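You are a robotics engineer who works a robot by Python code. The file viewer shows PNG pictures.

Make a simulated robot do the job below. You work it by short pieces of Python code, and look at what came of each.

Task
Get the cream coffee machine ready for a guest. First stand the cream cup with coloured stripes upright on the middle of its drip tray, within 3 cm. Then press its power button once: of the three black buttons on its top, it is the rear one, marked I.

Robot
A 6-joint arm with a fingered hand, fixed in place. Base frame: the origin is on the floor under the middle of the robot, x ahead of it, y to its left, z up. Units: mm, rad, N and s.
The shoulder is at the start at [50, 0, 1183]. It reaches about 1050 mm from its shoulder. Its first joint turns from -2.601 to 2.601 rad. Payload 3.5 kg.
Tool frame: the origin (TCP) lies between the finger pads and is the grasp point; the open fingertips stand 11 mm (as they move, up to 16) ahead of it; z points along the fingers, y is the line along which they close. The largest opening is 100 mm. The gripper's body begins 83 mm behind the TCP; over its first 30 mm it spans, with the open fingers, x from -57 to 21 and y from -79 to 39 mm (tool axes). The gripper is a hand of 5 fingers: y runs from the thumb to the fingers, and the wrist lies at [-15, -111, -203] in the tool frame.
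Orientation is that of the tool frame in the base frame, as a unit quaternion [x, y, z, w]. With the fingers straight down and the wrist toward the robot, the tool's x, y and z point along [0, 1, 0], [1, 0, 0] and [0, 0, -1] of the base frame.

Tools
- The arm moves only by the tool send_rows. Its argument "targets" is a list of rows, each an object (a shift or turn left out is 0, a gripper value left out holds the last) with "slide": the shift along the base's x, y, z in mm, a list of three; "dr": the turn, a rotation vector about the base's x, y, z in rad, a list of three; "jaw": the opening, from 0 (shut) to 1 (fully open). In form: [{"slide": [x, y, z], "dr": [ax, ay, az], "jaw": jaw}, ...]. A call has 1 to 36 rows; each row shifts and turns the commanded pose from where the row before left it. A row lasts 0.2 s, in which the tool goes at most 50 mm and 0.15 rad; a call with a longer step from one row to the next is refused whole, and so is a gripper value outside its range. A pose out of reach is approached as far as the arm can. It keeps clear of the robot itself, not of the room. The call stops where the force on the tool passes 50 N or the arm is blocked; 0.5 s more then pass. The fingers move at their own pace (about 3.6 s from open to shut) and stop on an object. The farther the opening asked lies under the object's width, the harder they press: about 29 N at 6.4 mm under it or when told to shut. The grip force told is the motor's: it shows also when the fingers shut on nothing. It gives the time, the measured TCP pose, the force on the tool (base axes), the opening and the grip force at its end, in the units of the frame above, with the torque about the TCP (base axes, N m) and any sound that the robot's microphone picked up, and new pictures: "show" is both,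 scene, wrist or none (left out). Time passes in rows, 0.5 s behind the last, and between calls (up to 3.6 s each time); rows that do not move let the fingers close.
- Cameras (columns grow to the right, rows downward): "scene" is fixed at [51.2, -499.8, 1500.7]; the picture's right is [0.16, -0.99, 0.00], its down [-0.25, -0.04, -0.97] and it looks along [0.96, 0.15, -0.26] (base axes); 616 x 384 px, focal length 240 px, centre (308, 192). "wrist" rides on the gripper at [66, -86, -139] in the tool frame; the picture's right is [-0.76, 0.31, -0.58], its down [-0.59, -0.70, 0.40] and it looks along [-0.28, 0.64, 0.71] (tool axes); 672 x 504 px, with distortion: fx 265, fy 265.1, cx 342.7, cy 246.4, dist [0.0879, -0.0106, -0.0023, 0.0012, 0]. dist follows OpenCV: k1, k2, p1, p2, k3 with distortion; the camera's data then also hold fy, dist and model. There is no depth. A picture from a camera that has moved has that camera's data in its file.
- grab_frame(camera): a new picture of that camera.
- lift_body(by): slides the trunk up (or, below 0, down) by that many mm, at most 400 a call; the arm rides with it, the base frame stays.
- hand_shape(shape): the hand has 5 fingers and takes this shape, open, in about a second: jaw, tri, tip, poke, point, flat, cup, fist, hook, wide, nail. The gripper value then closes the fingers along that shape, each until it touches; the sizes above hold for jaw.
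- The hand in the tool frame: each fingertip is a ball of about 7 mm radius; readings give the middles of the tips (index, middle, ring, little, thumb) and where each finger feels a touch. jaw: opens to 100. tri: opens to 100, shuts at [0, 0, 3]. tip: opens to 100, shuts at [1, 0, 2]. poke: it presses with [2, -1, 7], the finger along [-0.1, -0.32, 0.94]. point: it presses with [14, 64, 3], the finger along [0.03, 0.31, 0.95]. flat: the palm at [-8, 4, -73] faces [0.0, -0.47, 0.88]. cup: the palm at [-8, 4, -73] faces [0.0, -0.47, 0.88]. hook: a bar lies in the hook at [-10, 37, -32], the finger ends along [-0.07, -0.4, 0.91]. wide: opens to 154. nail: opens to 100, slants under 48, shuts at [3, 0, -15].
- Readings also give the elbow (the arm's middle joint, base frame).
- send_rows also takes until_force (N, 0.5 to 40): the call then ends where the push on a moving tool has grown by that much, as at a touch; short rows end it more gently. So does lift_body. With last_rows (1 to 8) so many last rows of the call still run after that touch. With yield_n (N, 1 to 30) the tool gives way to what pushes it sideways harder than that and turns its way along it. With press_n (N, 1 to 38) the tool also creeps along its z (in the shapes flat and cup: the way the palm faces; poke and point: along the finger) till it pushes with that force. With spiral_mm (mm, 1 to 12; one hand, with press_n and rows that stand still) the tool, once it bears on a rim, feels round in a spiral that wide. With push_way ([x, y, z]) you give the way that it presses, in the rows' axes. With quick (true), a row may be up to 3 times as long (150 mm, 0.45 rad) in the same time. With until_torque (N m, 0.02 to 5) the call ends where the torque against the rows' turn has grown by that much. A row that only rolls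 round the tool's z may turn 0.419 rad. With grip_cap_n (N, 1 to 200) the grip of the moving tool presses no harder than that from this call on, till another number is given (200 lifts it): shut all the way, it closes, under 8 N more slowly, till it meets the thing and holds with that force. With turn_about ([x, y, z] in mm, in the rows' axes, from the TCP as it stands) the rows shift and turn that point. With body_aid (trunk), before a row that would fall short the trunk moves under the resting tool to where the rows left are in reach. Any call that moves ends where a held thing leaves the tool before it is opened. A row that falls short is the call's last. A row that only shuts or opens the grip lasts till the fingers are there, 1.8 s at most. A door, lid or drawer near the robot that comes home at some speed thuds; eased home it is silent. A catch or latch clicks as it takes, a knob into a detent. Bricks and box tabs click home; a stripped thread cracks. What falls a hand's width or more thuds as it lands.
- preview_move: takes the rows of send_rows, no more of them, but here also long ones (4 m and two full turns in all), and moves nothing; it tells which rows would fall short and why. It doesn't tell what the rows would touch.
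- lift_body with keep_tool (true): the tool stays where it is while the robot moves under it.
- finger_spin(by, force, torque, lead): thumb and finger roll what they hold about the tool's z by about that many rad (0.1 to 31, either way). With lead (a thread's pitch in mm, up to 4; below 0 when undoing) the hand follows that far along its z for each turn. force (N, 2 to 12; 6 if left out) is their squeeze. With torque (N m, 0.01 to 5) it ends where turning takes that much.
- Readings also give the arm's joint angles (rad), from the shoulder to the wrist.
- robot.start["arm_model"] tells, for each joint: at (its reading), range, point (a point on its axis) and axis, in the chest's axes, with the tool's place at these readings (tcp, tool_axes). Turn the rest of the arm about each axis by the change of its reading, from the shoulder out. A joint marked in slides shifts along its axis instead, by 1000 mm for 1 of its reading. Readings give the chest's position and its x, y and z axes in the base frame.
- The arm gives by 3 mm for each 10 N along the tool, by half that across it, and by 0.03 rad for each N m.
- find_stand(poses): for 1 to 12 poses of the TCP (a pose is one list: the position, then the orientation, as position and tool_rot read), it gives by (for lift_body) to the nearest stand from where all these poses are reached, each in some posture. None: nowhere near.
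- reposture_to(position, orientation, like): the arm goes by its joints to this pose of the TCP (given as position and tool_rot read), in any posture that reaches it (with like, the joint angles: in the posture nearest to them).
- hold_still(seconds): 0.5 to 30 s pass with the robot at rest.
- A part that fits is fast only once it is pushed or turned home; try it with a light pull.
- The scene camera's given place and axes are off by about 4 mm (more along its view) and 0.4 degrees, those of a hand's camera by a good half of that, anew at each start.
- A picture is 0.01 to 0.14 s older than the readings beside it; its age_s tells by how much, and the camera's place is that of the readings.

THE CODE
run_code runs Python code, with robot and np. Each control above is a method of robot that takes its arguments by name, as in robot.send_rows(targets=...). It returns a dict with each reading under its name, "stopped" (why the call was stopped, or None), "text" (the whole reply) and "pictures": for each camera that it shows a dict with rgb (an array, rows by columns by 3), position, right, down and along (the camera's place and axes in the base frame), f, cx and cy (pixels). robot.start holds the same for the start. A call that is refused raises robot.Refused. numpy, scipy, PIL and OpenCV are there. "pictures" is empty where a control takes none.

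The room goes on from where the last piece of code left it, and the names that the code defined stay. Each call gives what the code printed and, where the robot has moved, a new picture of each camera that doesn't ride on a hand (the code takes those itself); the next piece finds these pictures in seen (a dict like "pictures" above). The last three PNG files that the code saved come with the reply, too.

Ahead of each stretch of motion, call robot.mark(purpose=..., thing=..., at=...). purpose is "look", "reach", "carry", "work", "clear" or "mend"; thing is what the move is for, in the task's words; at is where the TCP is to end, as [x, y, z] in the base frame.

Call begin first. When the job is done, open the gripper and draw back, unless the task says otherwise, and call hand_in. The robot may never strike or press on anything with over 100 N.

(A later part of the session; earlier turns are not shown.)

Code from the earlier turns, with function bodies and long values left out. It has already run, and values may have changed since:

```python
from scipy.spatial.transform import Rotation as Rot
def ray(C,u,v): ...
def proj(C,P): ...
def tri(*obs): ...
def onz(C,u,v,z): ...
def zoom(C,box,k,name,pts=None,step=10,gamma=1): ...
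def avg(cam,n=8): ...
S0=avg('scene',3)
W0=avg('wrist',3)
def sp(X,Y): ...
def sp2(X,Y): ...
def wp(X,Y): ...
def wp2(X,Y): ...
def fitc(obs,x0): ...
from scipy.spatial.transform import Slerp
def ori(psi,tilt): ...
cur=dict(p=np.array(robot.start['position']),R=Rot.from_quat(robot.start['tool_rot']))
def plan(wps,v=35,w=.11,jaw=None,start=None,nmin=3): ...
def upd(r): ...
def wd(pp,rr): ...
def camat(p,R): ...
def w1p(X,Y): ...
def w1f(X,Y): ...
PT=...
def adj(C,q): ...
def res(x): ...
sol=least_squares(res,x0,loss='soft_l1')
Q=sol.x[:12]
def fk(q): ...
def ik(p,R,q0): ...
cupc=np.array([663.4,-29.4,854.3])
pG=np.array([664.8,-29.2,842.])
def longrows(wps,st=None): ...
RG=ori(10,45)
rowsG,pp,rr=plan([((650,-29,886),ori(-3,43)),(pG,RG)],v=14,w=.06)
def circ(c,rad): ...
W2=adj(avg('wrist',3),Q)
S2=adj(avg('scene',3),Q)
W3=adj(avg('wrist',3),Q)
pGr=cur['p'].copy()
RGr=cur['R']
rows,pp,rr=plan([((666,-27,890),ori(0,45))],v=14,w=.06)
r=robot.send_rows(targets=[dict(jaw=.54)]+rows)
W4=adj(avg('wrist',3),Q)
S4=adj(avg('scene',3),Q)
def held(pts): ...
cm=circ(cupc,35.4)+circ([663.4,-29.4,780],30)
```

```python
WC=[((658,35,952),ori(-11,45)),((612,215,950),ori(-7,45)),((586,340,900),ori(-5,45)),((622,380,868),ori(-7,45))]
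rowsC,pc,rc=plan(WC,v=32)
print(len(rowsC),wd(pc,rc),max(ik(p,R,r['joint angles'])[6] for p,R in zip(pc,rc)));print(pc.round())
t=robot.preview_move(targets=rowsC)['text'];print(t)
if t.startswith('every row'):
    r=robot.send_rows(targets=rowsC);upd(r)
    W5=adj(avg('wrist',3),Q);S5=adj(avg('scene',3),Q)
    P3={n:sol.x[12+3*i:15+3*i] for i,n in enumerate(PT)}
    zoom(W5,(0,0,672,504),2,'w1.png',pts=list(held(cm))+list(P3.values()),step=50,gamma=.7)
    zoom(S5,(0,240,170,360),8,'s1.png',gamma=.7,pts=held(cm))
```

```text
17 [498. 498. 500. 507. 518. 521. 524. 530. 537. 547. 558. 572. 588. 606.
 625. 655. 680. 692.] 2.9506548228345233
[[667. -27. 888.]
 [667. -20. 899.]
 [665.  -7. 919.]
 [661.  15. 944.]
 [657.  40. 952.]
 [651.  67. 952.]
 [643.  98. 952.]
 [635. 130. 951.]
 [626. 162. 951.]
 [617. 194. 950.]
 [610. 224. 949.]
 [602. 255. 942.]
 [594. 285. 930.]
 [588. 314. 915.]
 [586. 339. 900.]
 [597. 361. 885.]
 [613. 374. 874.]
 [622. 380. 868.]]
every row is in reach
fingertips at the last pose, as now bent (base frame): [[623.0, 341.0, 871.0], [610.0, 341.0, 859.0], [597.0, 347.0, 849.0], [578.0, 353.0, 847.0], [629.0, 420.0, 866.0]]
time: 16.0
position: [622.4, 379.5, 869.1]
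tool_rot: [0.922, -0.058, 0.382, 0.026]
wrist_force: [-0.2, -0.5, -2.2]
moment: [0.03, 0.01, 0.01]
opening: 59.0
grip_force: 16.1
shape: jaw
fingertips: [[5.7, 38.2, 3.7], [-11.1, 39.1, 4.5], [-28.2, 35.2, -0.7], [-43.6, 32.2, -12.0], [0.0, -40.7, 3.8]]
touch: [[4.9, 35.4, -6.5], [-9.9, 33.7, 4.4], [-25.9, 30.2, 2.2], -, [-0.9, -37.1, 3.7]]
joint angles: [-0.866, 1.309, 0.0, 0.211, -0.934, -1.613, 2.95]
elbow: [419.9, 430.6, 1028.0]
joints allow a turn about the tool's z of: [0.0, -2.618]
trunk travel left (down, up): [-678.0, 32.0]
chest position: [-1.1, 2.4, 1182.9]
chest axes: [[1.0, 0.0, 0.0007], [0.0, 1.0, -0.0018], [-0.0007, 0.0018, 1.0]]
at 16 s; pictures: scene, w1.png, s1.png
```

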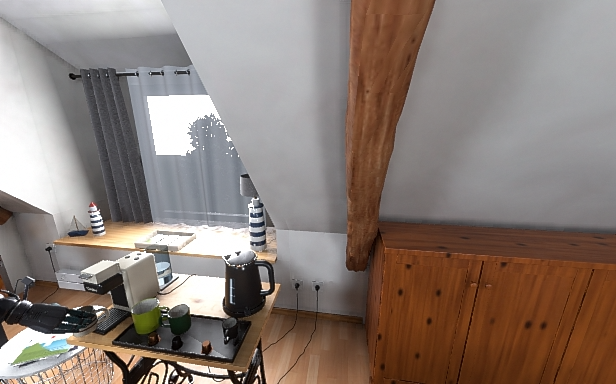

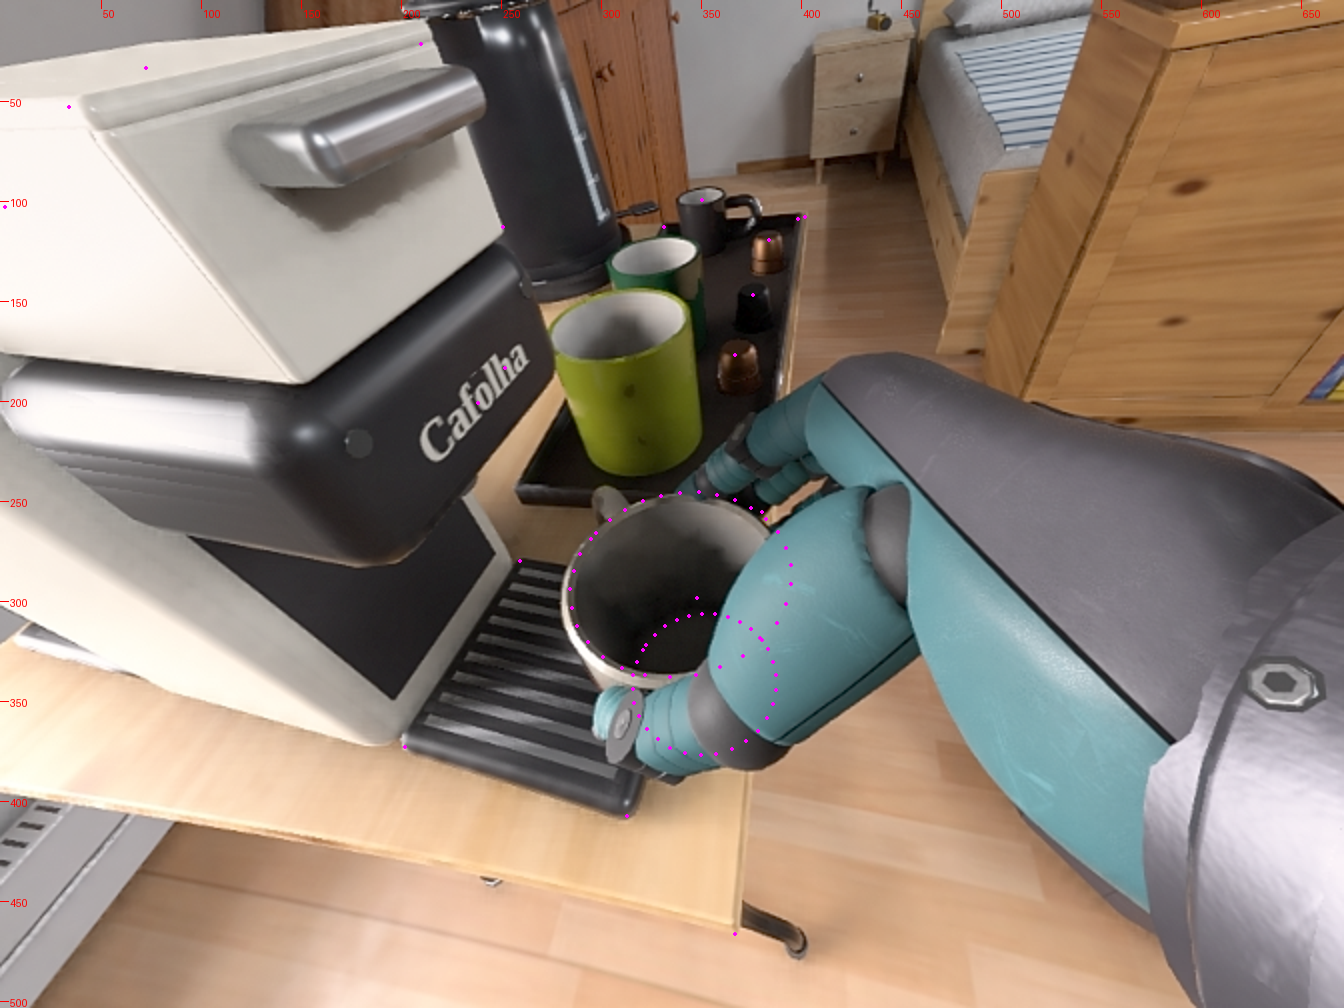

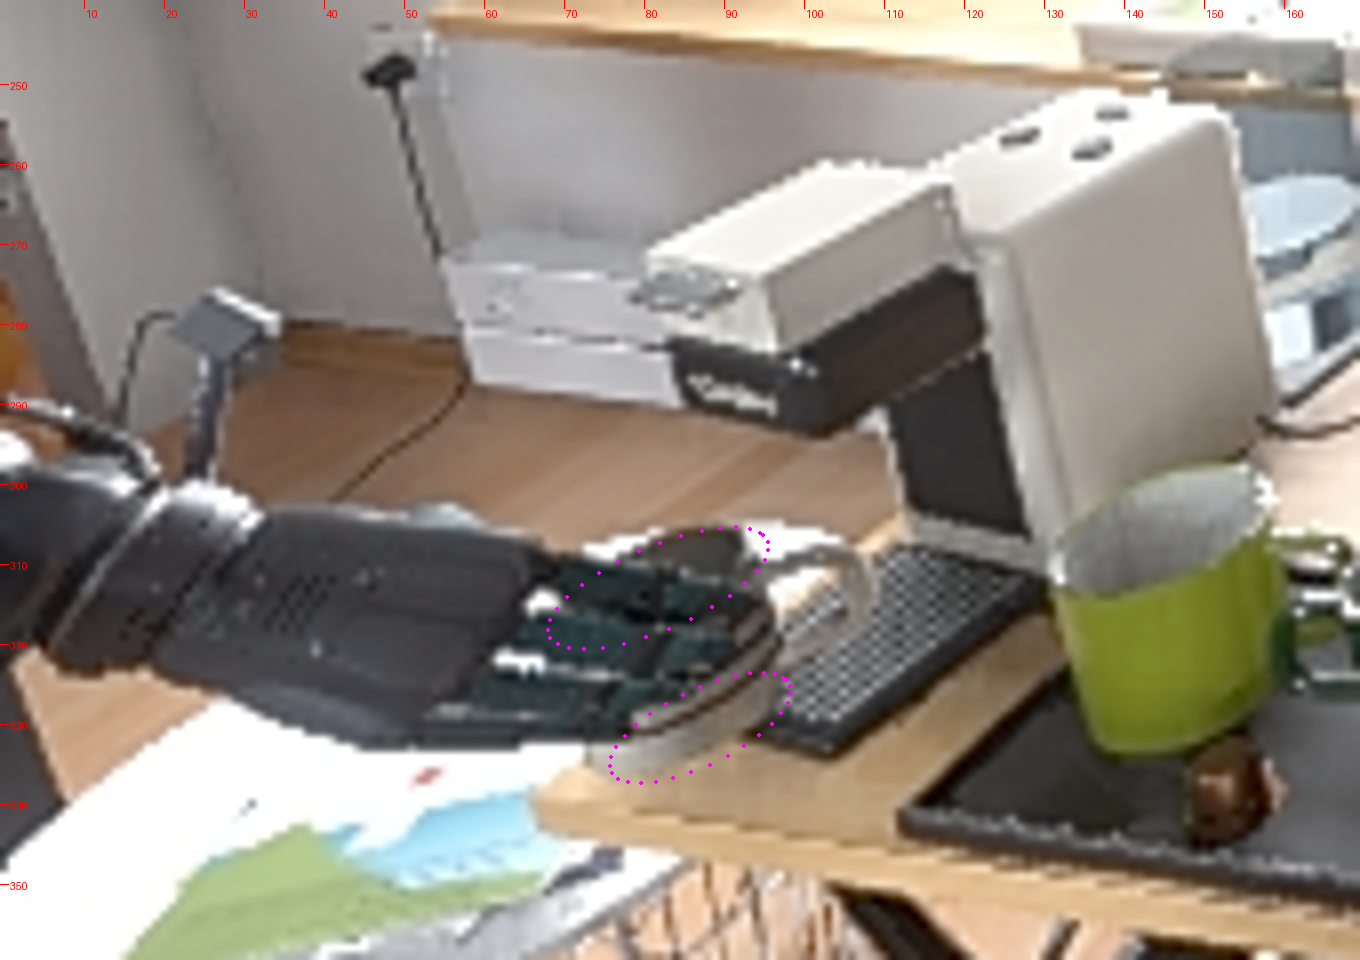

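```python
S0a,W0a=adj(S0,Q),adj(W0,Q)
def A(o):return (adj(o[0],Q),o[1],o[2])
def w5(X,Y):return (W5,X/2-.5,Y/2-.5)
def s5(X,Y):return (S5,X/8-.5,240+Y/8-.5)
D={}
for n,o in [('dripBL',w5(403,738)),('dripBR',w5(520,560)),('dripFL',w5(630,808)),('lidFL',w5(92,115)),('lidFR',w5(432,30)),('lidFRbot',w5(501,228)),('logo',w5(476,402)),('tableFL',w5(740,930))]:
    D[n]=tri(*[A(x) for x in PT[n]],o);print(n,D[n])
cen=(D['dripFL'][0]+D['dripBR'][0])/2;print('centre',cen)
print('lid handle',tri(A(wp(567,545)),w5(345,165)),tri(A(wp(708,658)),w5(485,100)))
print('head front bottom',tri(A(wp(470,585)),w5(395,560)))
h=tri(w5(596,494),s5(876,592));print('handle',h,h[0]-cur['p'])
print('cup rim in hand',fitc([w5(*p) for p in [(561,600),(572,555),(600,522),(650,499),(700,492),(745,506),(768,528),(575,645),(605,675),(650,684)]]+[s5(*p) for p in[(735,527),(690,530)]],[622,380,880,35.4]))
```

```text
dripBL (array([744.6, 415.9, 794.6]), [0.8, 1.5, 1.8])
dripBR (array([734.4, 319.4, 794.8]), [0.5, 0.2, 0.4])
dripFL (array([641.5, 427. , 793.9]), [0.4, 1.2, 1.0])
lidFL (array([ 669.4,  409.5, 1009.5]), [0.6, 1.2, 0.8])
lidFR (array([ 662.4,  341.2, 1008.7]), [0.9, 1.4, 1.2])
lidFRbot (array([661.1, 341.9, 972.9]), [0.7, 0.4, 0.3])
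logo (array([664.4, 376.7, 944.6]), [0.0, 0.2, 0.2])
tableFL (array([599.2, 451. , 776.4]), [0.5, 1.2, 0.8])
centre [687.95 373.2  794.35]
lid handle (array([ 650.2,  397.2, 1000.9]), [1.2, 1.2]) (array([ 647.5,  356.1, 1000.5]), [1.0, 1.0])
head front bottom (array([675.5, 411.8, 923.6]), [1.8, 1.8])
handle (array([667.4, 323.8, 851.4]), [6.9, 6.9]) [ 45.  -55.7 -17.7]
cup rim in hand (array([621.8, 379.4, 879.6,  36.8]), array([-0.1,  0.4,  0.6, -0.5,  0.8,  0.4, -0.8, -0. ,  0.8, -0.4, -2. ,
        0.9]))
at 16 s; pictures: none, as the robot has not moved
```

```python
rows,pp,rr=plan([((681,374,864.5),ori(-9,45))],v=13)
r=robot.send_rows(targets=rows+[dict(slide=[0,0,-1.5])]*9,until_force=3);upd(r);print(r['stopped'])
W6=adj(avg('wrist',3),Q);S6=adj(avg('scene',3),Q)
zoom(W6,(150,100,500,450),3,'w1.png',pts=list(held(cm)),step=50,gamma=.7)
zoom(S6,(0,240,170,360),8,'s1.png',gamma=.7,pts=held(cm))
```

```text
time: 20.7
position: [679.6, 373.6, 855.1]
tool_rot: [0.921, -0.071, 0.381, 0.028]
wrist_force: [0.4, 0.9, -0.8]
moment: [0.05, 0.03, 0.01]
opening: 58.9
grip_force: 16.3
shape: jaw
fingertips: [[5.7, 38.2, 3.7], [-11.1, 39.1, 4.5], [-28.2, 35.2, -0.7], [-43.6, 32.2, -12.0], [0.0, -40.7, 3.8]]
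touch: [[4.9, 34.9, -6.1], [-9.8, 33.3, 5.6], [-25.8, 30.0, 2.7], -, [-0.8, -37.2, 2.1]]
joint angles: [-0.796, 1.304, 0.0, 0.253, -0.939, -1.573, 2.932]
elbow: [478.4, 436.8, 1017.2]
joints allow a turn about the tool's z of: [0.0, -2.618]
trunk travel left (down, up): [-678.0, 32.0]
chest position: [-1.0, 2.3, 1182.8]
chest axes: [[1.0, 0.0001, 0.0006], [-0.0001, 1.0, -0.0018], [-0.0006, 0.0018, 1.0]]
stopped in row 16: the force on the tool changed by as much as was asked; the commanded pose now lies on the row's line, as far along as the tool got
stopped in row 16: the force on the tool changed by as much as was asked; the commanded pose now lies on the row's line, as far along as the tool got
at 21 s; pictures: scene, w1.png, s1.png
```

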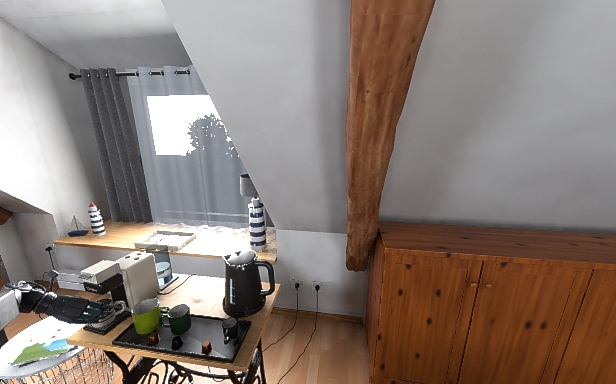

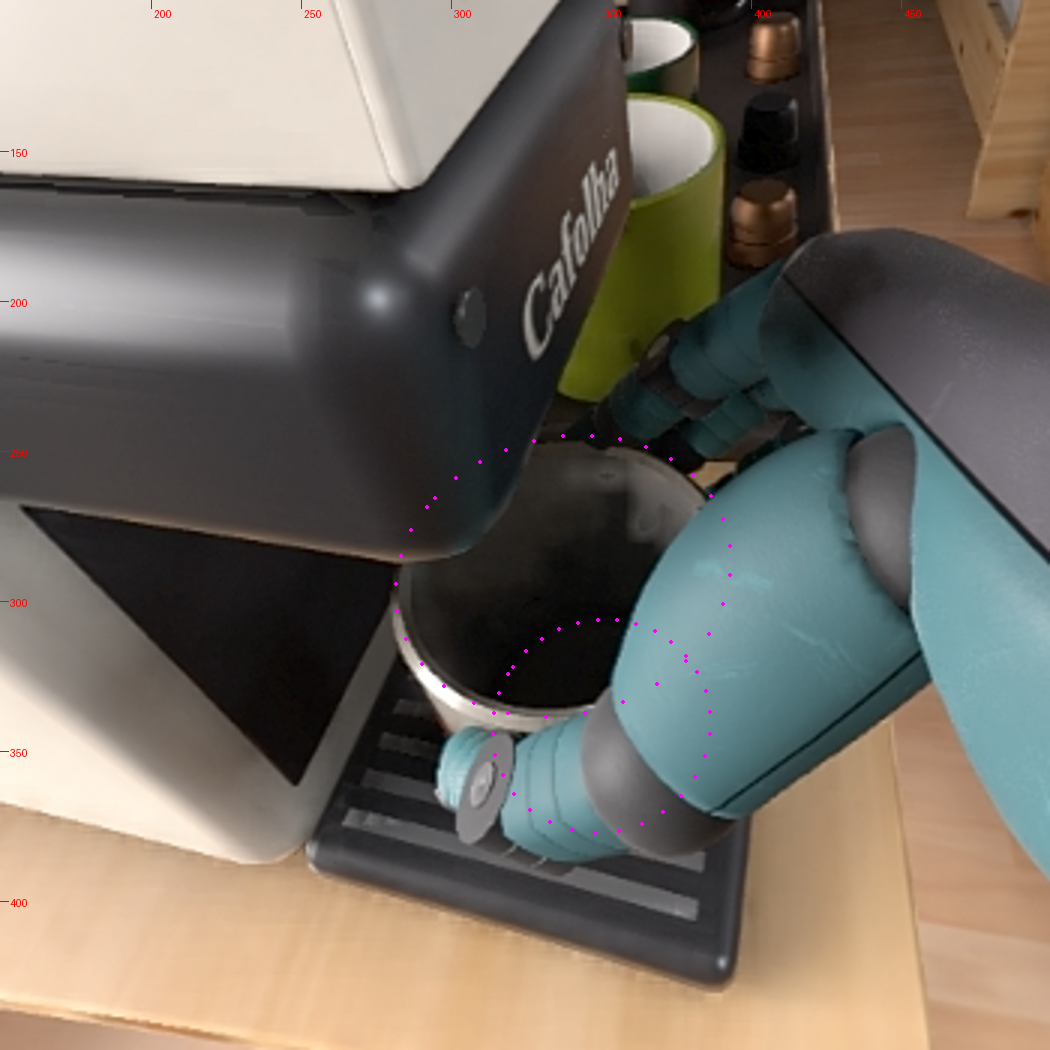

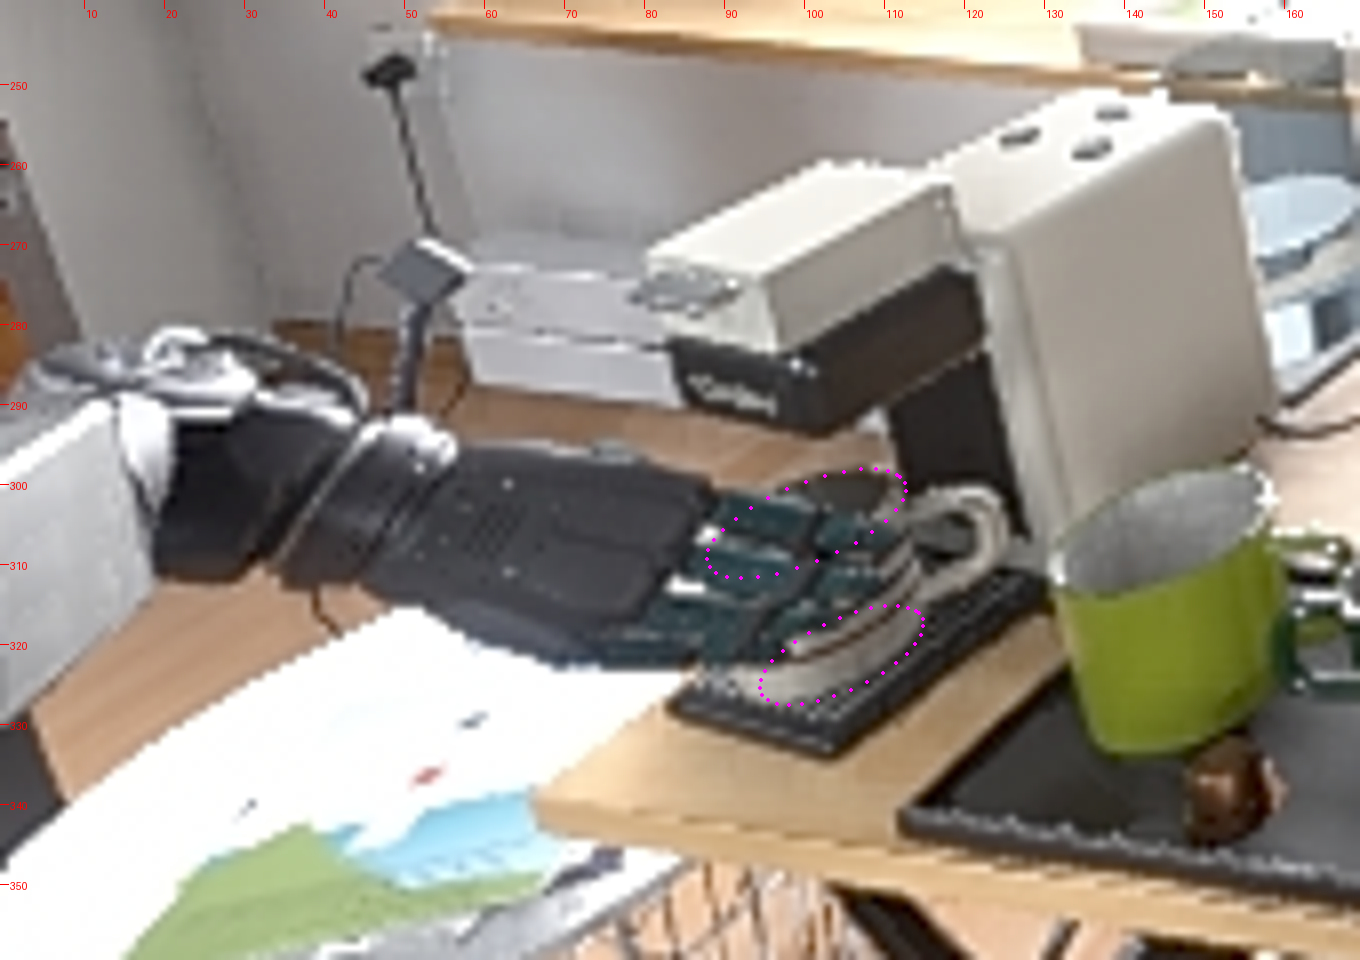

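```python
pB=np.array([592,387,885.])
robot.mark(purpose='clear',thing='cream cup with coloured stripes',at=pB.tolist())
rows,pp,rr=plan([((635,380.5,862),ori(-8,45.5)),(pB,ori(-4,48))],v=20)
rows=[dict(jaw=.95)]+rows
t=robot.preview_move(targets=rows)['text'];print(t)
if t.startswith('every row'):
    r=robot.send_rows(targets=rows);upd(r)
    W7=adj(avg('wrist',3),Q);S7=adj(avg('scene',3),Q)
    cm2=circ([679,374,867],35.4)+circ([679,374,793],30)
    zoom(W7,(100,150,450,500),3,'w1.png',pts=cm2,step=50,gamma=.7)
    zoom(S7,(0,240,170,360),8,'s1.png',gamma=.7,pts=cm2)
```

```text
every row is in reach
fingertips at the last pose, as now bent (base frame): [[596.0, 349.0, 886.0], [584.0, 349.0, 874.0], [569.0, 354.0, 865.0], [550.0, 358.0, 864.0], [598.0, 428.0, 882.0]]
time: 24.0
position: [591.0, 387.1, 883.7]
tool_rot: [0.933, -0.034, 0.358, 0.012]
wrist_force: [0.4, 0.4, -0.2]
moment: [0.01, -0.01, 0.0]
opening: 95.7
grip_force: 0.0
shape: jaw
fingertips: [[6.2, 52.8, 0.9], [-10.4, 54.7, 4.0], [-27.5, 55.1, -0.4], [-43.6, 51.4, -20.2], [-1.2, -56.0, 3.2]]
joint angles: [-0.899, 1.332, 0.0, 0.185, -0.894, -1.616, 2.89]
elbow: [392.8, 430.5, 1049.1]
joints allow a turn about the tool's z of: [0.175, -2.443]
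trunk travel left (down, up): [-678.0, 32.0]
chest position: [-1.3, 2.2, 1182.9]
chest axes: [[1.0, 0.0, 0.001], [0.0, 1.0, -0.0017], [-0.001, 0.0017, 1.0]]
at 24 s; pictures: scene, w1.png, s1.png
```

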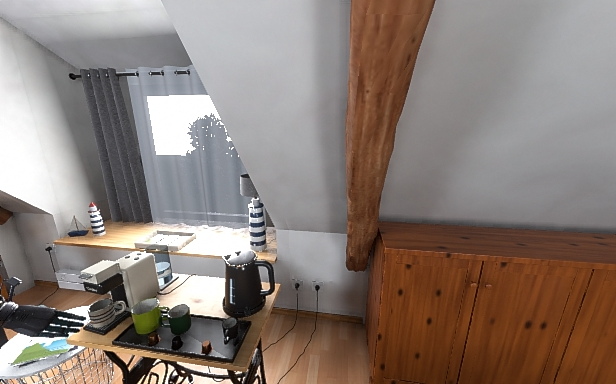

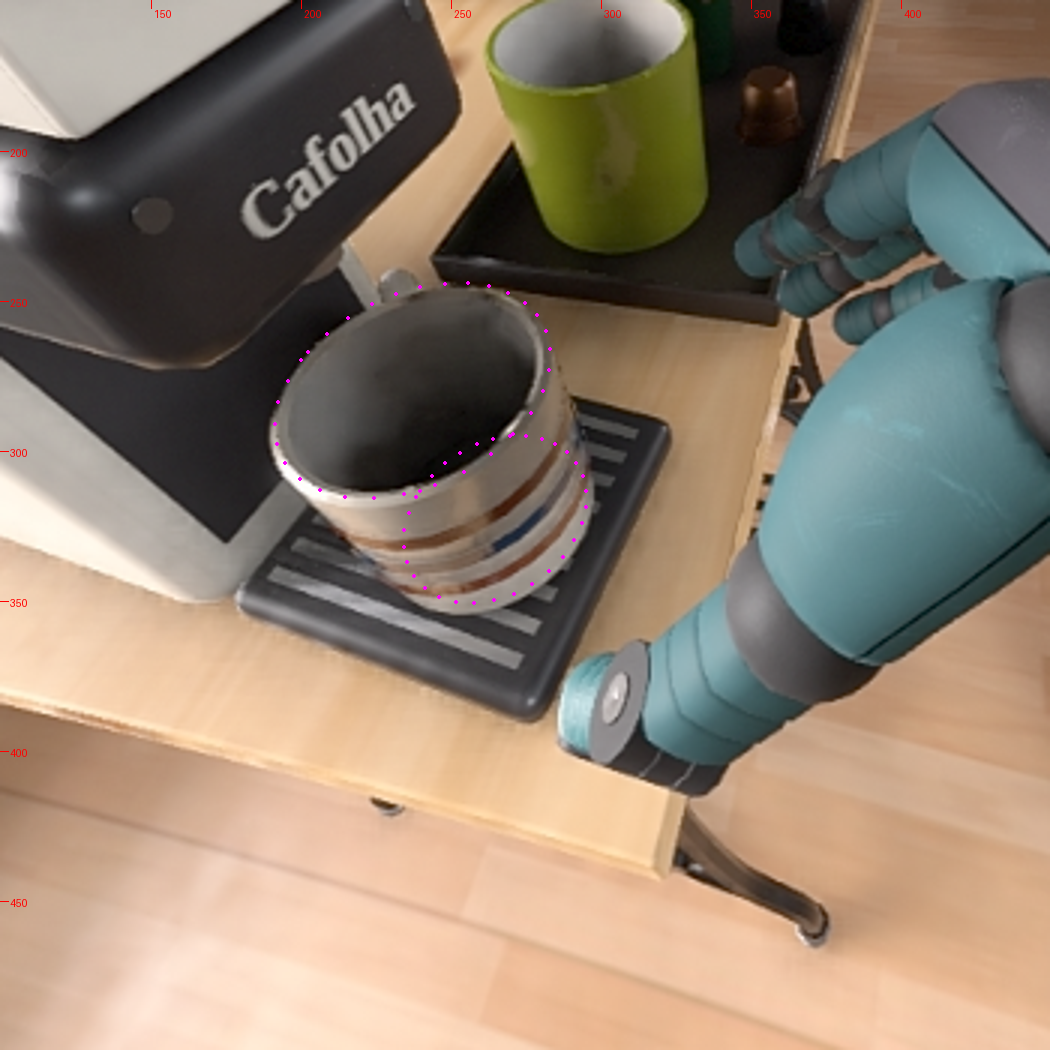

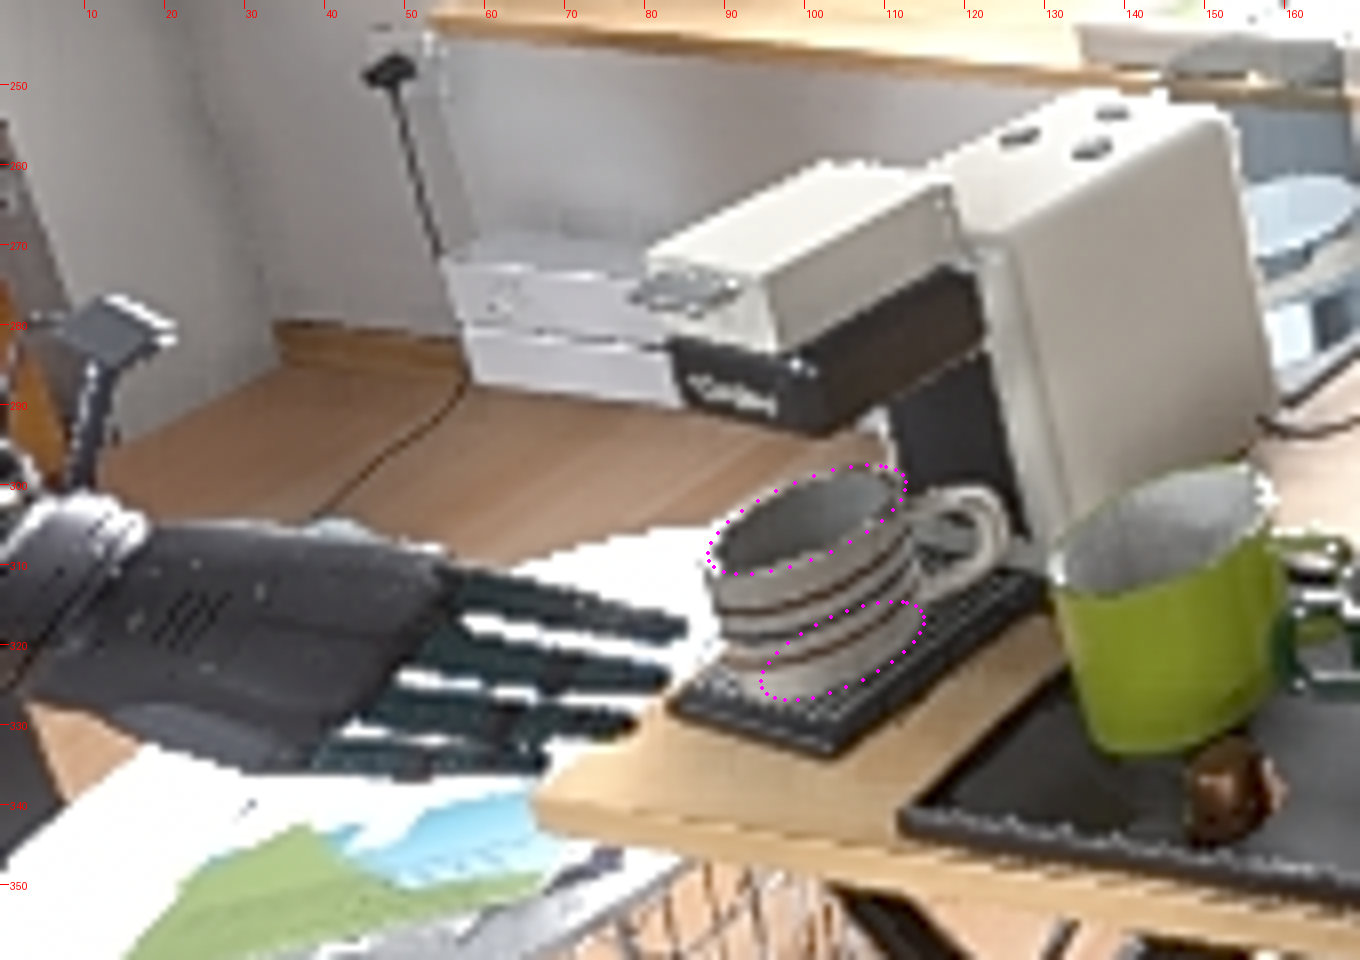

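```python
btn=P3['btnI'].copy();tipT=np.array([14,64,3.]);fT=np.array([.03,.31,.95]);fT/=np.linalg.norm(fT)
for psi,tilt,roll in [(30,70,0),(45,75,0),(45,75,10),(60,80,5),(40,70,10),(30,70,15),(20,70,15),(30,75,18)]:
    R=ori(psi,tilt)*Rot.from_rotvec([np.radians(roll),0,0]);p=btn-R.apply(tipT);f=R.apply(fT)
    print(psi,tilt,roll,p.round(),f.round(2),round(np.degrees(np.arccos(-f[2]))),round((R*cur['R'].inv()).magnitude(),2),ik(p,R,r['joint angles']).round(2),proj(camat(p-f*40,R),[btn,btn-f*40]).round().tolist())
print('tank rim',fitc([A(sp(*p)) for p in [(855,88),(900,60),(980,43),(1060,48),(1080,65)]]+[A(wp(*p)) for p in [(940,90),(960,58),(1000,47),(1148,205),(1135,248),(1095,264)]],[915,350,990,45]))
```

```text
30 70 0 [811. 404. 978.] [ 0.46 -0.09 -0.88] 28 0.71 [-0.63  1.55  0.    0.3  -0.7  -1.34  1.88] [[325.0, 233.0], [346.0, 223.0]]
45 75 0 [800. 391. 980.] [ 0.41 -0.02 -0.91] 24 0.97 [-0.59  1.56  0.    0.27 -0.63 -1.24  1.58] [[325.0, 233.0], [346.0, 223.0]]
45 75 10 [799. 388. 990.] [ 0.3   0.1  -0.95] 19 1.06 [-0.54  1.59 -0.    0.27 -0.42 -1.25  1.46] [[325.0, 233.0], [346.0, 223.0]]
60 80 5 [793. 374. 986.] [ 0.3   0.06 -0.95] 18 1.27 [-0.53  1.58 -0.    0.26 -0.44 -1.18  1.19] [[325.0, 233.0], [346.0, 223.0]]
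40 70 10 [802. 392. 989.] [ 0.37  0.13 -0.92] 23 0.95 [-0.55  1.58 -0.    0.27 -0.45 -1.2   1.59] [[325.0, 233.0], [346.0, 223.0]]
30 70 15 [808. 399. 994.] [ 0.35  0.14 -0.93] 22 0.85 [-0.55  1.59  0.    0.29 -0.41 -1.28  1.72] [[325.0, 233.0], [346.0, 223.0]]
20 70 15 [816. 406. 994.] [ 0.37  0.08 -0.93] 22 0.71 [-0.57  1.59 -0.    0.31 -0.46 -1.36  1.91] [[325.0, 233.0], [346.0, 223.0]]
30 75 18 [809. 398. 999.] [ 0.25  0.14 -0.96] 17 0.92 [-0.53  1.61 -0.    0.3  -0.34 -1.37  1.65] [[325.0, 233.0], [346.0, 223.0]]
tank rim (array([938.6, 347.6, 962.8,  46.8]), array([ 0. ,  2.3, -3.5, -3.3,  1.6, -1.3,  0. ,  2.8,  2.5,  0.4, -1.6]))
at 24 s; pictures: none, as the robot has not moved
```

```python
o1,a=ray(S0a,272,228);_,b=ray(S0a,161,0);n=np.cross(a,b)
for u,v in [(835,325),(1000,282),(1200,229),(1340,191)]:
    o,d=ray(W0a,u/2,v/2);print('slope edge',(o+d*((o1-o)@n)/(d@n)).round())
RP=ori(30,75)*Rot.from_rotvec([np.radians(15),0,0]);pP=btn-RP.apply(tipT)
sl=Slerp([0,1],Rot.concatenate([cur['R'],RP]))
pH=pP+[-6,0,35]
rowsH,pp,rr=plan([((592,392,1000),sl(.25)),((650,398,1068),sl(.55)),((745,400,1068),sl(.9)),(pH,RP)],v=32)
box=np.array([[x,y,z] for x in(-58,-15,27) for y in(-53,0,40) for z in(-127,-70,-9)]+[[14,69,4],[66,-86,-139]])
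lo=np.array([645,325,920]);hi=np.array([748,420,1011])
for p,R in zip(pp,rr):
    X=p+R.apply(box);print(p.round(),np.linalg.norm(np.maximum(0,np.maximum(lo-X,X-hi)),axis=1).min().round(),(p+R.apply([-15,-111,-203])).round())
print(robot.preview_move(targets=rowsH+[dict(slide=[6,0,-45])])['text'])
```

```text
slope edge [1619.    3.  792.]
slope edge [1312.   -2. 1143.]
slope edge [1153.   -6. 1324.]
slope edge [1090.   -7. 1395.]
[591. 387. 884.] 42.0 [ 452.  508. 1025.]
[591. 387. 895.] 40.0 [ 452.  506. 1038.]
[591. 388. 918.] 39.0 [ 452.  501. 1064.]
[591. 389. 949.] 37.0 [ 452.  495. 1102.]
[592. 391. 979.] 34.0 [ 453.  489. 1137.]
[ 593.  392. 1006.] 30.0 [ 455.  481. 1170.]
[ 607.  395. 1037.] 28.0 [ 473.  472. 1209.]
[ 632.  397. 1062.] 48.0 [ 502.  462. 1242.]
[ 658.  398. 1068.] 45.0 [ 534.  451. 1256.]
[ 689.  399. 1068.] 37.0 [ 572.  440. 1264.]
[ 722.  400. 1068.] 39.0 [ 614.  429. 1271.]
[ 752.  400. 1067.] 39.0 [ 653.  419. 1276.]
[ 778.  400. 1054.] 26.0 [ 683.  415. 1265.]
[ 795.  400. 1038.] 21.0 [ 703.  412. 1251.]
[ 803.  399. 1030.] 14.0 [ 713.  410. 1244.]
every row is in reach
fingertips at the last pose, as now bent (base frame): [[844.0, 360.0, 973.0], [831.0, 352.0, 966.0], [816.0, 342.0, 965.0], [800.0, 331.0, 981.0], [779.0, 445.0, 997.0]]
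at 24 s; pictures: scene
```

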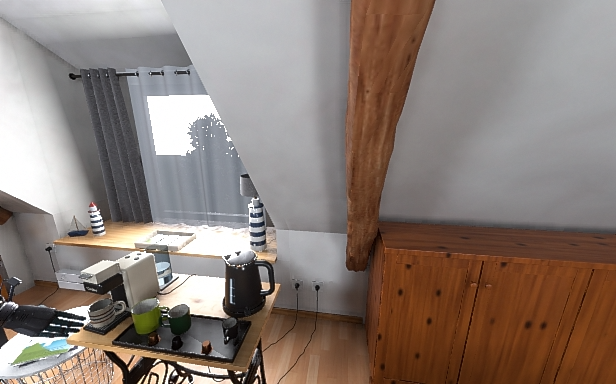

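```python
robot.mark(purpose='reach',thing='power button marked I',at=pP.round(1).tolist())
r=robot.hand_shape(shape='point');upd(r)
print((pP+RP.apply(r['fingertips'])).round())
W8=adj(avg('wrist',3),Q);S8=adj(avg('scene',3),Q)
T=cur['p']+cur['R'].apply(r['fingertips']+[tipT.tolist()])
zoom(W8,(250,130,550,430),3,'w1.png',pts=T,step=50,gamma=.7)
zoom(S8,(0,260,130,360),10,'s1.png',gamma=.5,pts=T)
```

```text
time: 25.6
position: [591.1, 387.1, 883.9]
tool_rot: [0.933, -0.034, 0.358, 0.012]
wrist_force: [0.2, 0.0, -0.4]
moment: [0.02, 0.02, 0.0]
opening: 0.1
grip_force: 0.0
shape: point
fingertips: [[14.1, 65.8, -6.2], [-8.7, -18.8, -40.7], [-24.0, -21.6, -41.6], [-34.0, -17.0, -46.0], [19.3, 32.2, -24.7]]
joint angles: [-0.899, 1.332, 0.0, 0.187, -0.894, -1.618, 2.89]
elbow: [392.8, 430.5, 1049.1]
trunk travel left (down, up): [-678.0, 32.0]
chest position: [-1.3, 2.3, 1182.9]
chest axes: [[1.0, 0.0, 0.0009], [0.0, 1.0, -0.0017], [-0.0009, 0.0017, 1.0]]
[[ 856.  351.  988.]
 [ 788.  396. 1036.]
 [ 774.  391. 1033.]
 [ 767.  381. 1034.]
 [ 840.  374. 1015.]]
at 26 s; pictures: scene, w1.png, s1.png
```

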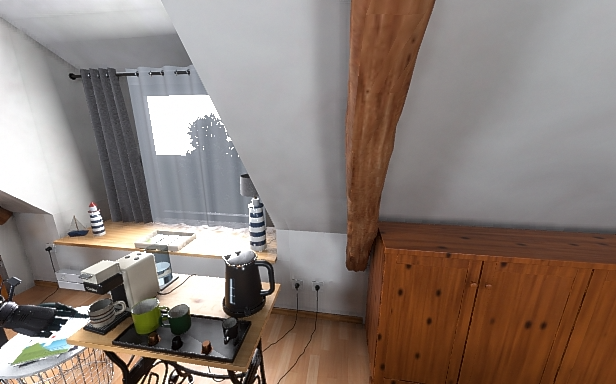

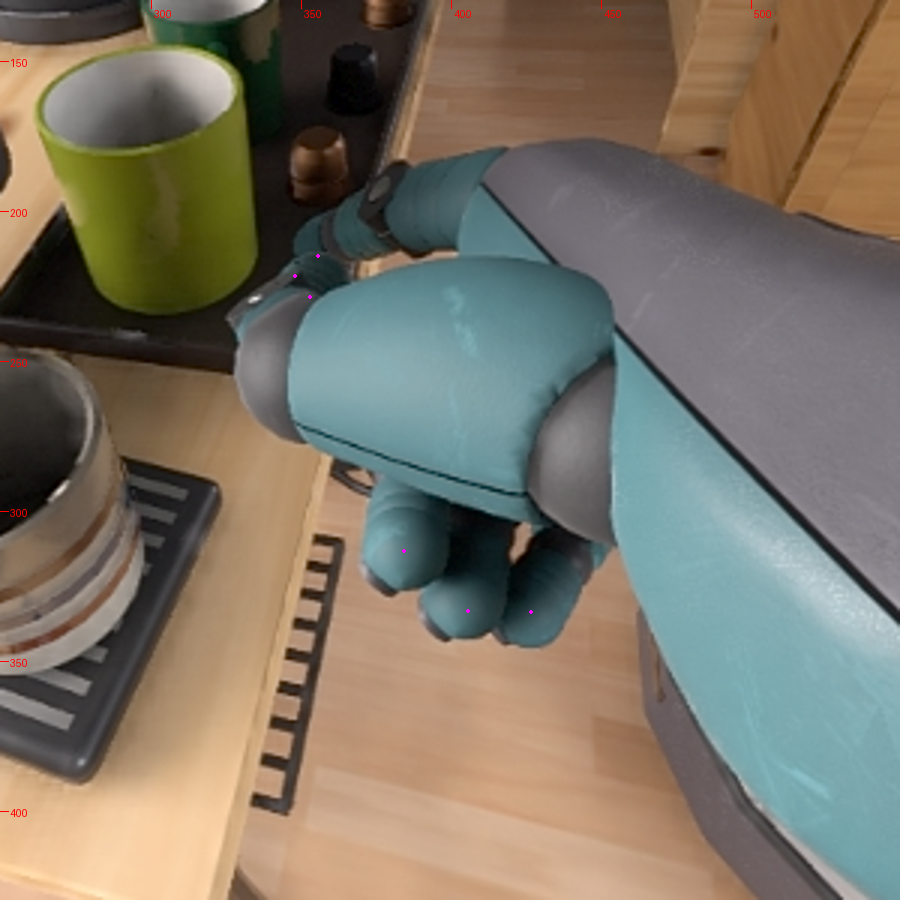

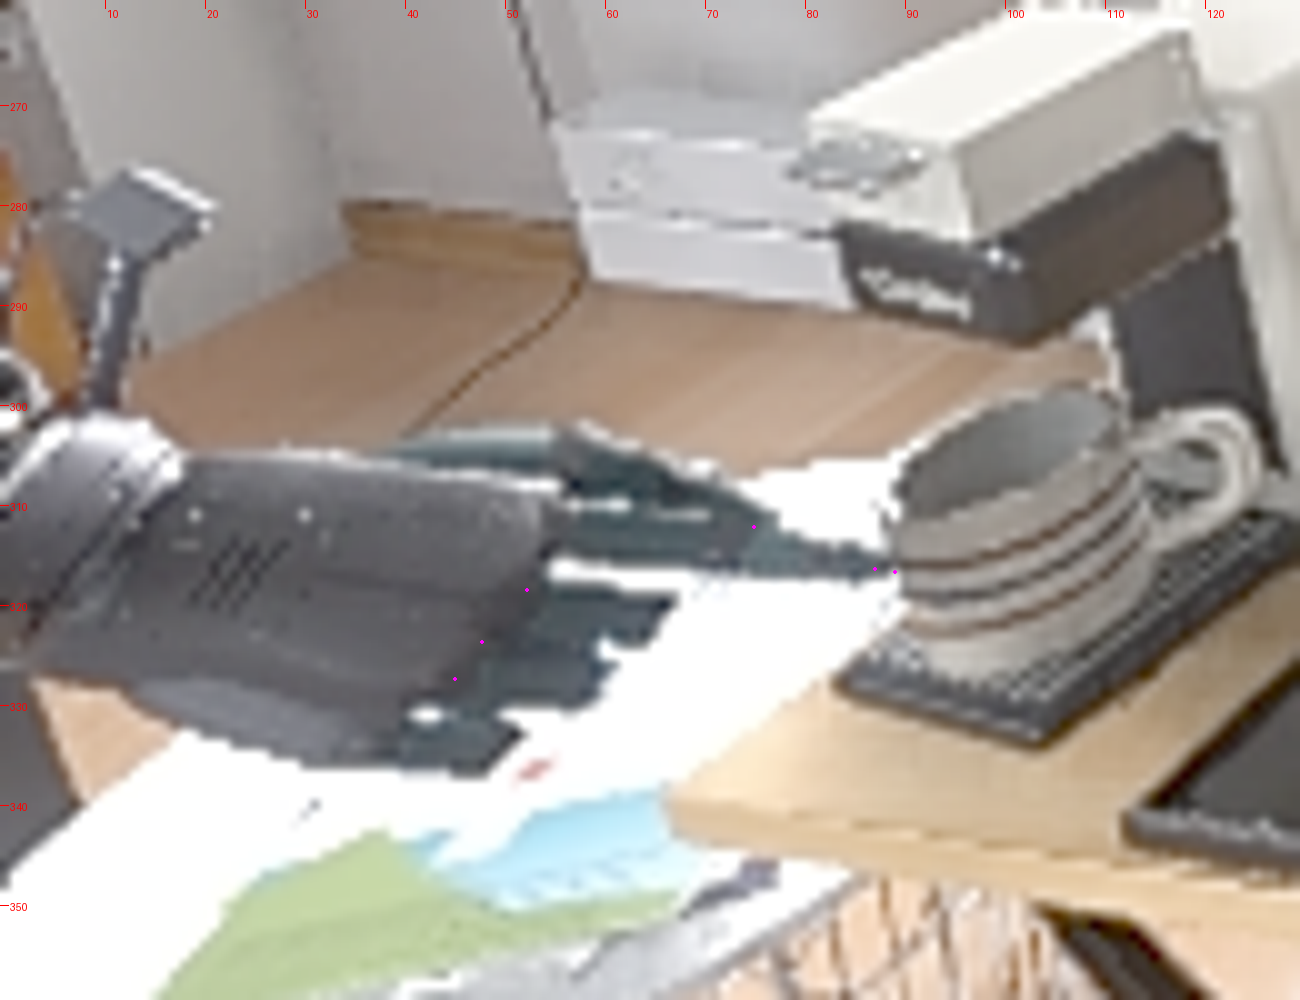

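```python
ball=np.array(r['fingertips'][0])
pP=btn+[0,0,7]-RP.apply(ball)
pH=pP+[-16,-2,34]
print(pP,proj(adj(camat(pH,RP),Q),[btn,P3['btnS'],P3['btnL']]).round())
rowsH,pp,rr=plan([((590,392,1000),sl(.25)),((648,398,1068),sl(.55)),((740,401,1066),sl(.9)),(pH,RP)],v=32)
t=robot.preview_move(targets=rowsH)['text'];print(t)
if t.startswith('every row'):
    r=robot.send_rows(targets=rowsH);upd(r)
    W9=adj(avg('wrist',3),Q);S9=adj(avg('scene',3),Q)
    T=cur['p']+cur['R'].apply(r['fingertips']);print(T.round(1))
    zoom(W9,(200,150,450,400),4,'w1.png',pts=[btn,P3['btnS'],P3['btnL'],T[0]])
    zoom(S9,(70,190,190,300),10,'s1.png',pts=[btn,P3['btnS'],P3['btnL'],T[0]])
```

```text
[808.71529092 404.07967646 994.33527332] [[330. 222.]
 [321. 262.]
 [366. 244.]]
every row is in reach
fingertips at the last pose, as now bent (base frame): [[840.0, 354.0, 1021.0], [772.0, 399.0, 1069.0], [759.0, 393.0, 1067.0], [751.0, 383.0, 1068.0], [824.0, 377.0, 1049.0]]
time: 29.0
position: [793.1, 402.8, 1026.3]
tool_rot: [0.945, 0.271, 0.094, -0.157]
wrist_force: [0.0, -0.2, -0.1]
moment: [0.03, 0.0, -0.04]
opening: 93.2
grip_force: 0.1
shape: point
fingertips: [[14.4, 61.7, -3.6], [-9.4, -19.5, -45.0], [-22.9, -21.8, -49.5], [-34.2, -20.2, -54.6], [17.3, 29.7, -25.0]]
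joint angles: [-0.564, 1.644, 0.0, 0.293, -0.403, -1.408, 1.682]
elbow: [615.9, 358.2, 1233.3]
joints allow a turn about the tool's z of: [0.349, -2.967]
trunk travel left (down, up): [-678.0, 32.0]
chest position: [-0.7, 2.0, 1182.9]
chest axes: [[1.0, 0.0, 0.0004], [0.0, 1.0, -0.0016], [-0.0004, 0.0016, 1.0]]
[[ 838.2  358.9 1018.3]
 [ 770.5  398.3 1070.6]
 [ 757.6  392.1 1071.8]
 [ 748.5  383.5 1073.2]
 [ 821.3  378.6 1046.9]]
at 29 s; pictures: scene, w1.png, s1.png
```

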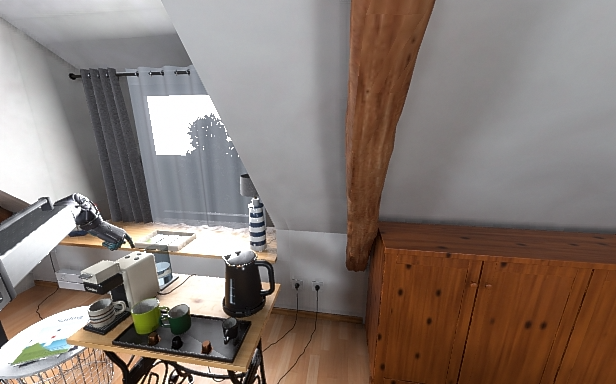

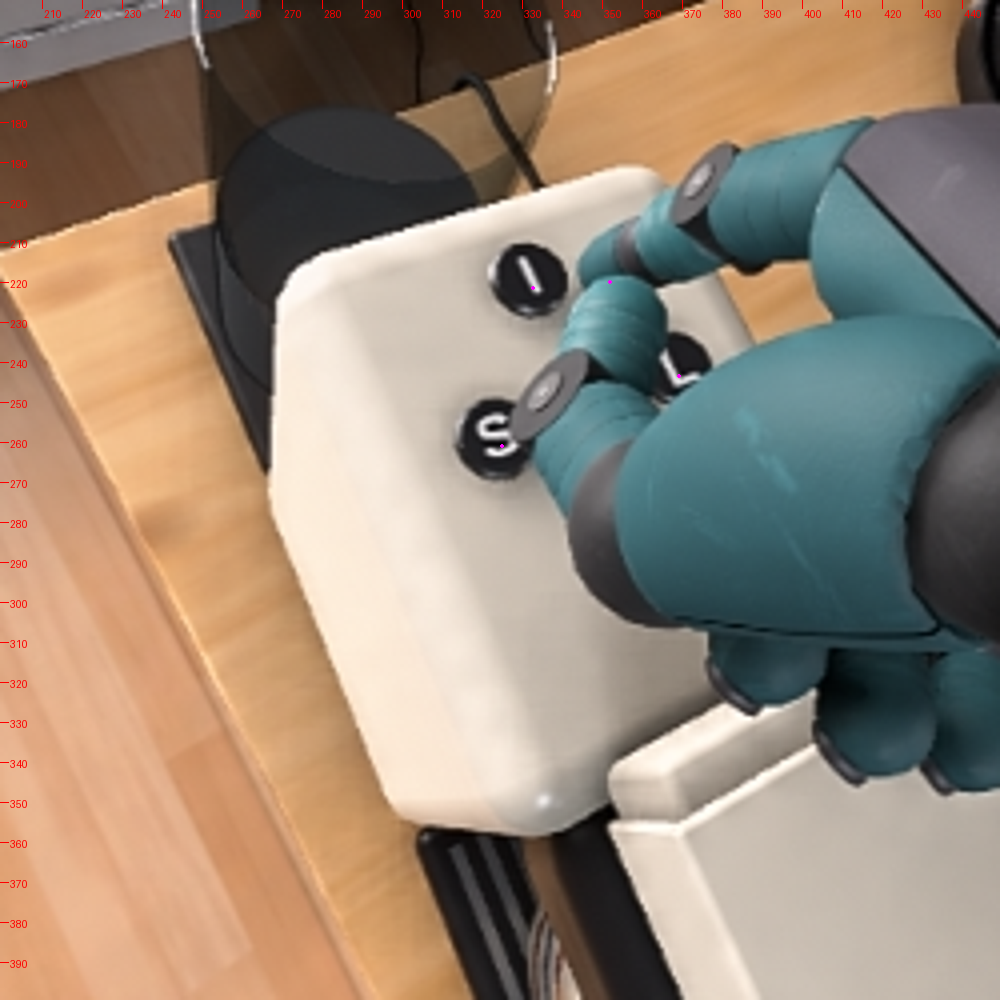

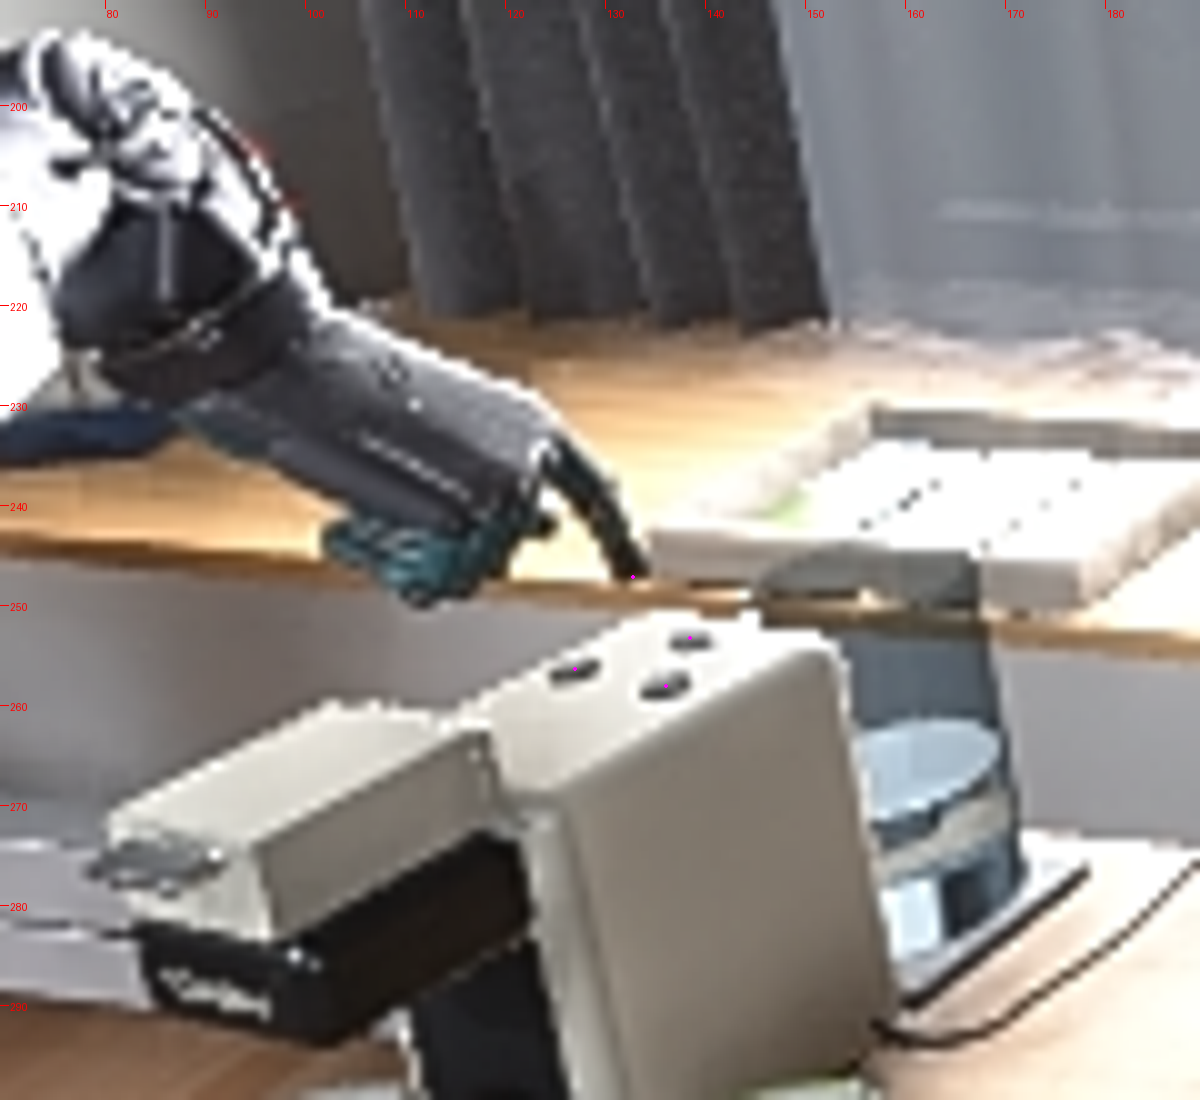

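```python
def w9(X,Y):return (W9,200+X/4-.5,150+Y/4-.5)
bI,e=tri(*[A(x) for x in PT['btnI']],w9(529,275),w9(529,275));print(bI,e)
ball=np.array(r['fingertips'][0]);pP=bI+[0,0,7]-RP.apply(ball);print(pP)
rows,pp,rr=plan([(pP+[0,0,10],RP)],v=12)
prs=[dict(slide=[0,0,-1.5])]*15;back=[dict(slide=[0,0,6]),dict(slide=[0,0,10]),dict(slide=[-5,0,12]),dict(slide=[-10,0,10])]
t=robot.preview_move(targets=rows+prs)['text'];print(t)
if t.startswith('every row') and max(e)<3:
    robot.mark(purpose='work',thing='power button marked I',at=pP.round(1).tolist())
    r=robot.send_rows(targets=rows+prs+back,until_force=7,last_rows=4);upd(r)
    W10=adj(avg('wrist',3),Q);S10=adj(avg('scene',3),Q)
    zoom(W10,(200,150,450,400),4,'w1.png')
    zoom(S10,(60,210,190,350),8,'s1.png')
```

```text
[857.7 355.7 979.8] [2.1, 0.8, 1.4, 1.4]
[812.58951836 399.54874977 995.13916002]
every row is in reach
fingertips at the last pose, as now bent (base frame): [[858.0, 355.0, 976.0], [792.0, 394.0, 1030.0], [778.0, 388.0, 1031.0], [769.0, 379.0, 1033.0], [842.0, 374.0, 1005.0]]
time: 35.4
position: [797.0, 398.8, 1023.5]
tool_rot: [0.945, 0.269, 0.091, -0.161]
wrist_force: [-0.3, 0.3, 1.3]
moment: [-0.01, 0.04, -0.03]
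opening: 93.2
grip_force: 0.0
shape: point
fingertips: [[13.0, 62.2, -4.3], [-9.4, -19.5, -45.0], [-22.9, -21.8, -49.5], [-34.2, -20.2, -54.6], [17.3, 29.7, -25.0]]
joint angles: [-0.555, 1.642, 0.0, 0.297, -0.391, -1.407, 1.676]
elbow: [624.5, 355.2, 1228.6]
joints allow a turn about the tool's z of: [0.349, -2.793]
trunk travel left (down, up): [-678.0, 32.0]
chest position: [-0.8, 2.0, 1182.9]
chest axes: [[1.0, 0.0, 0.0005], [0.0, 1.0, -0.0015], [-0.0005, 0.0015, 1.0]]
heard: click
at 35 s; pictures: scene, w1.png, s1.png
```

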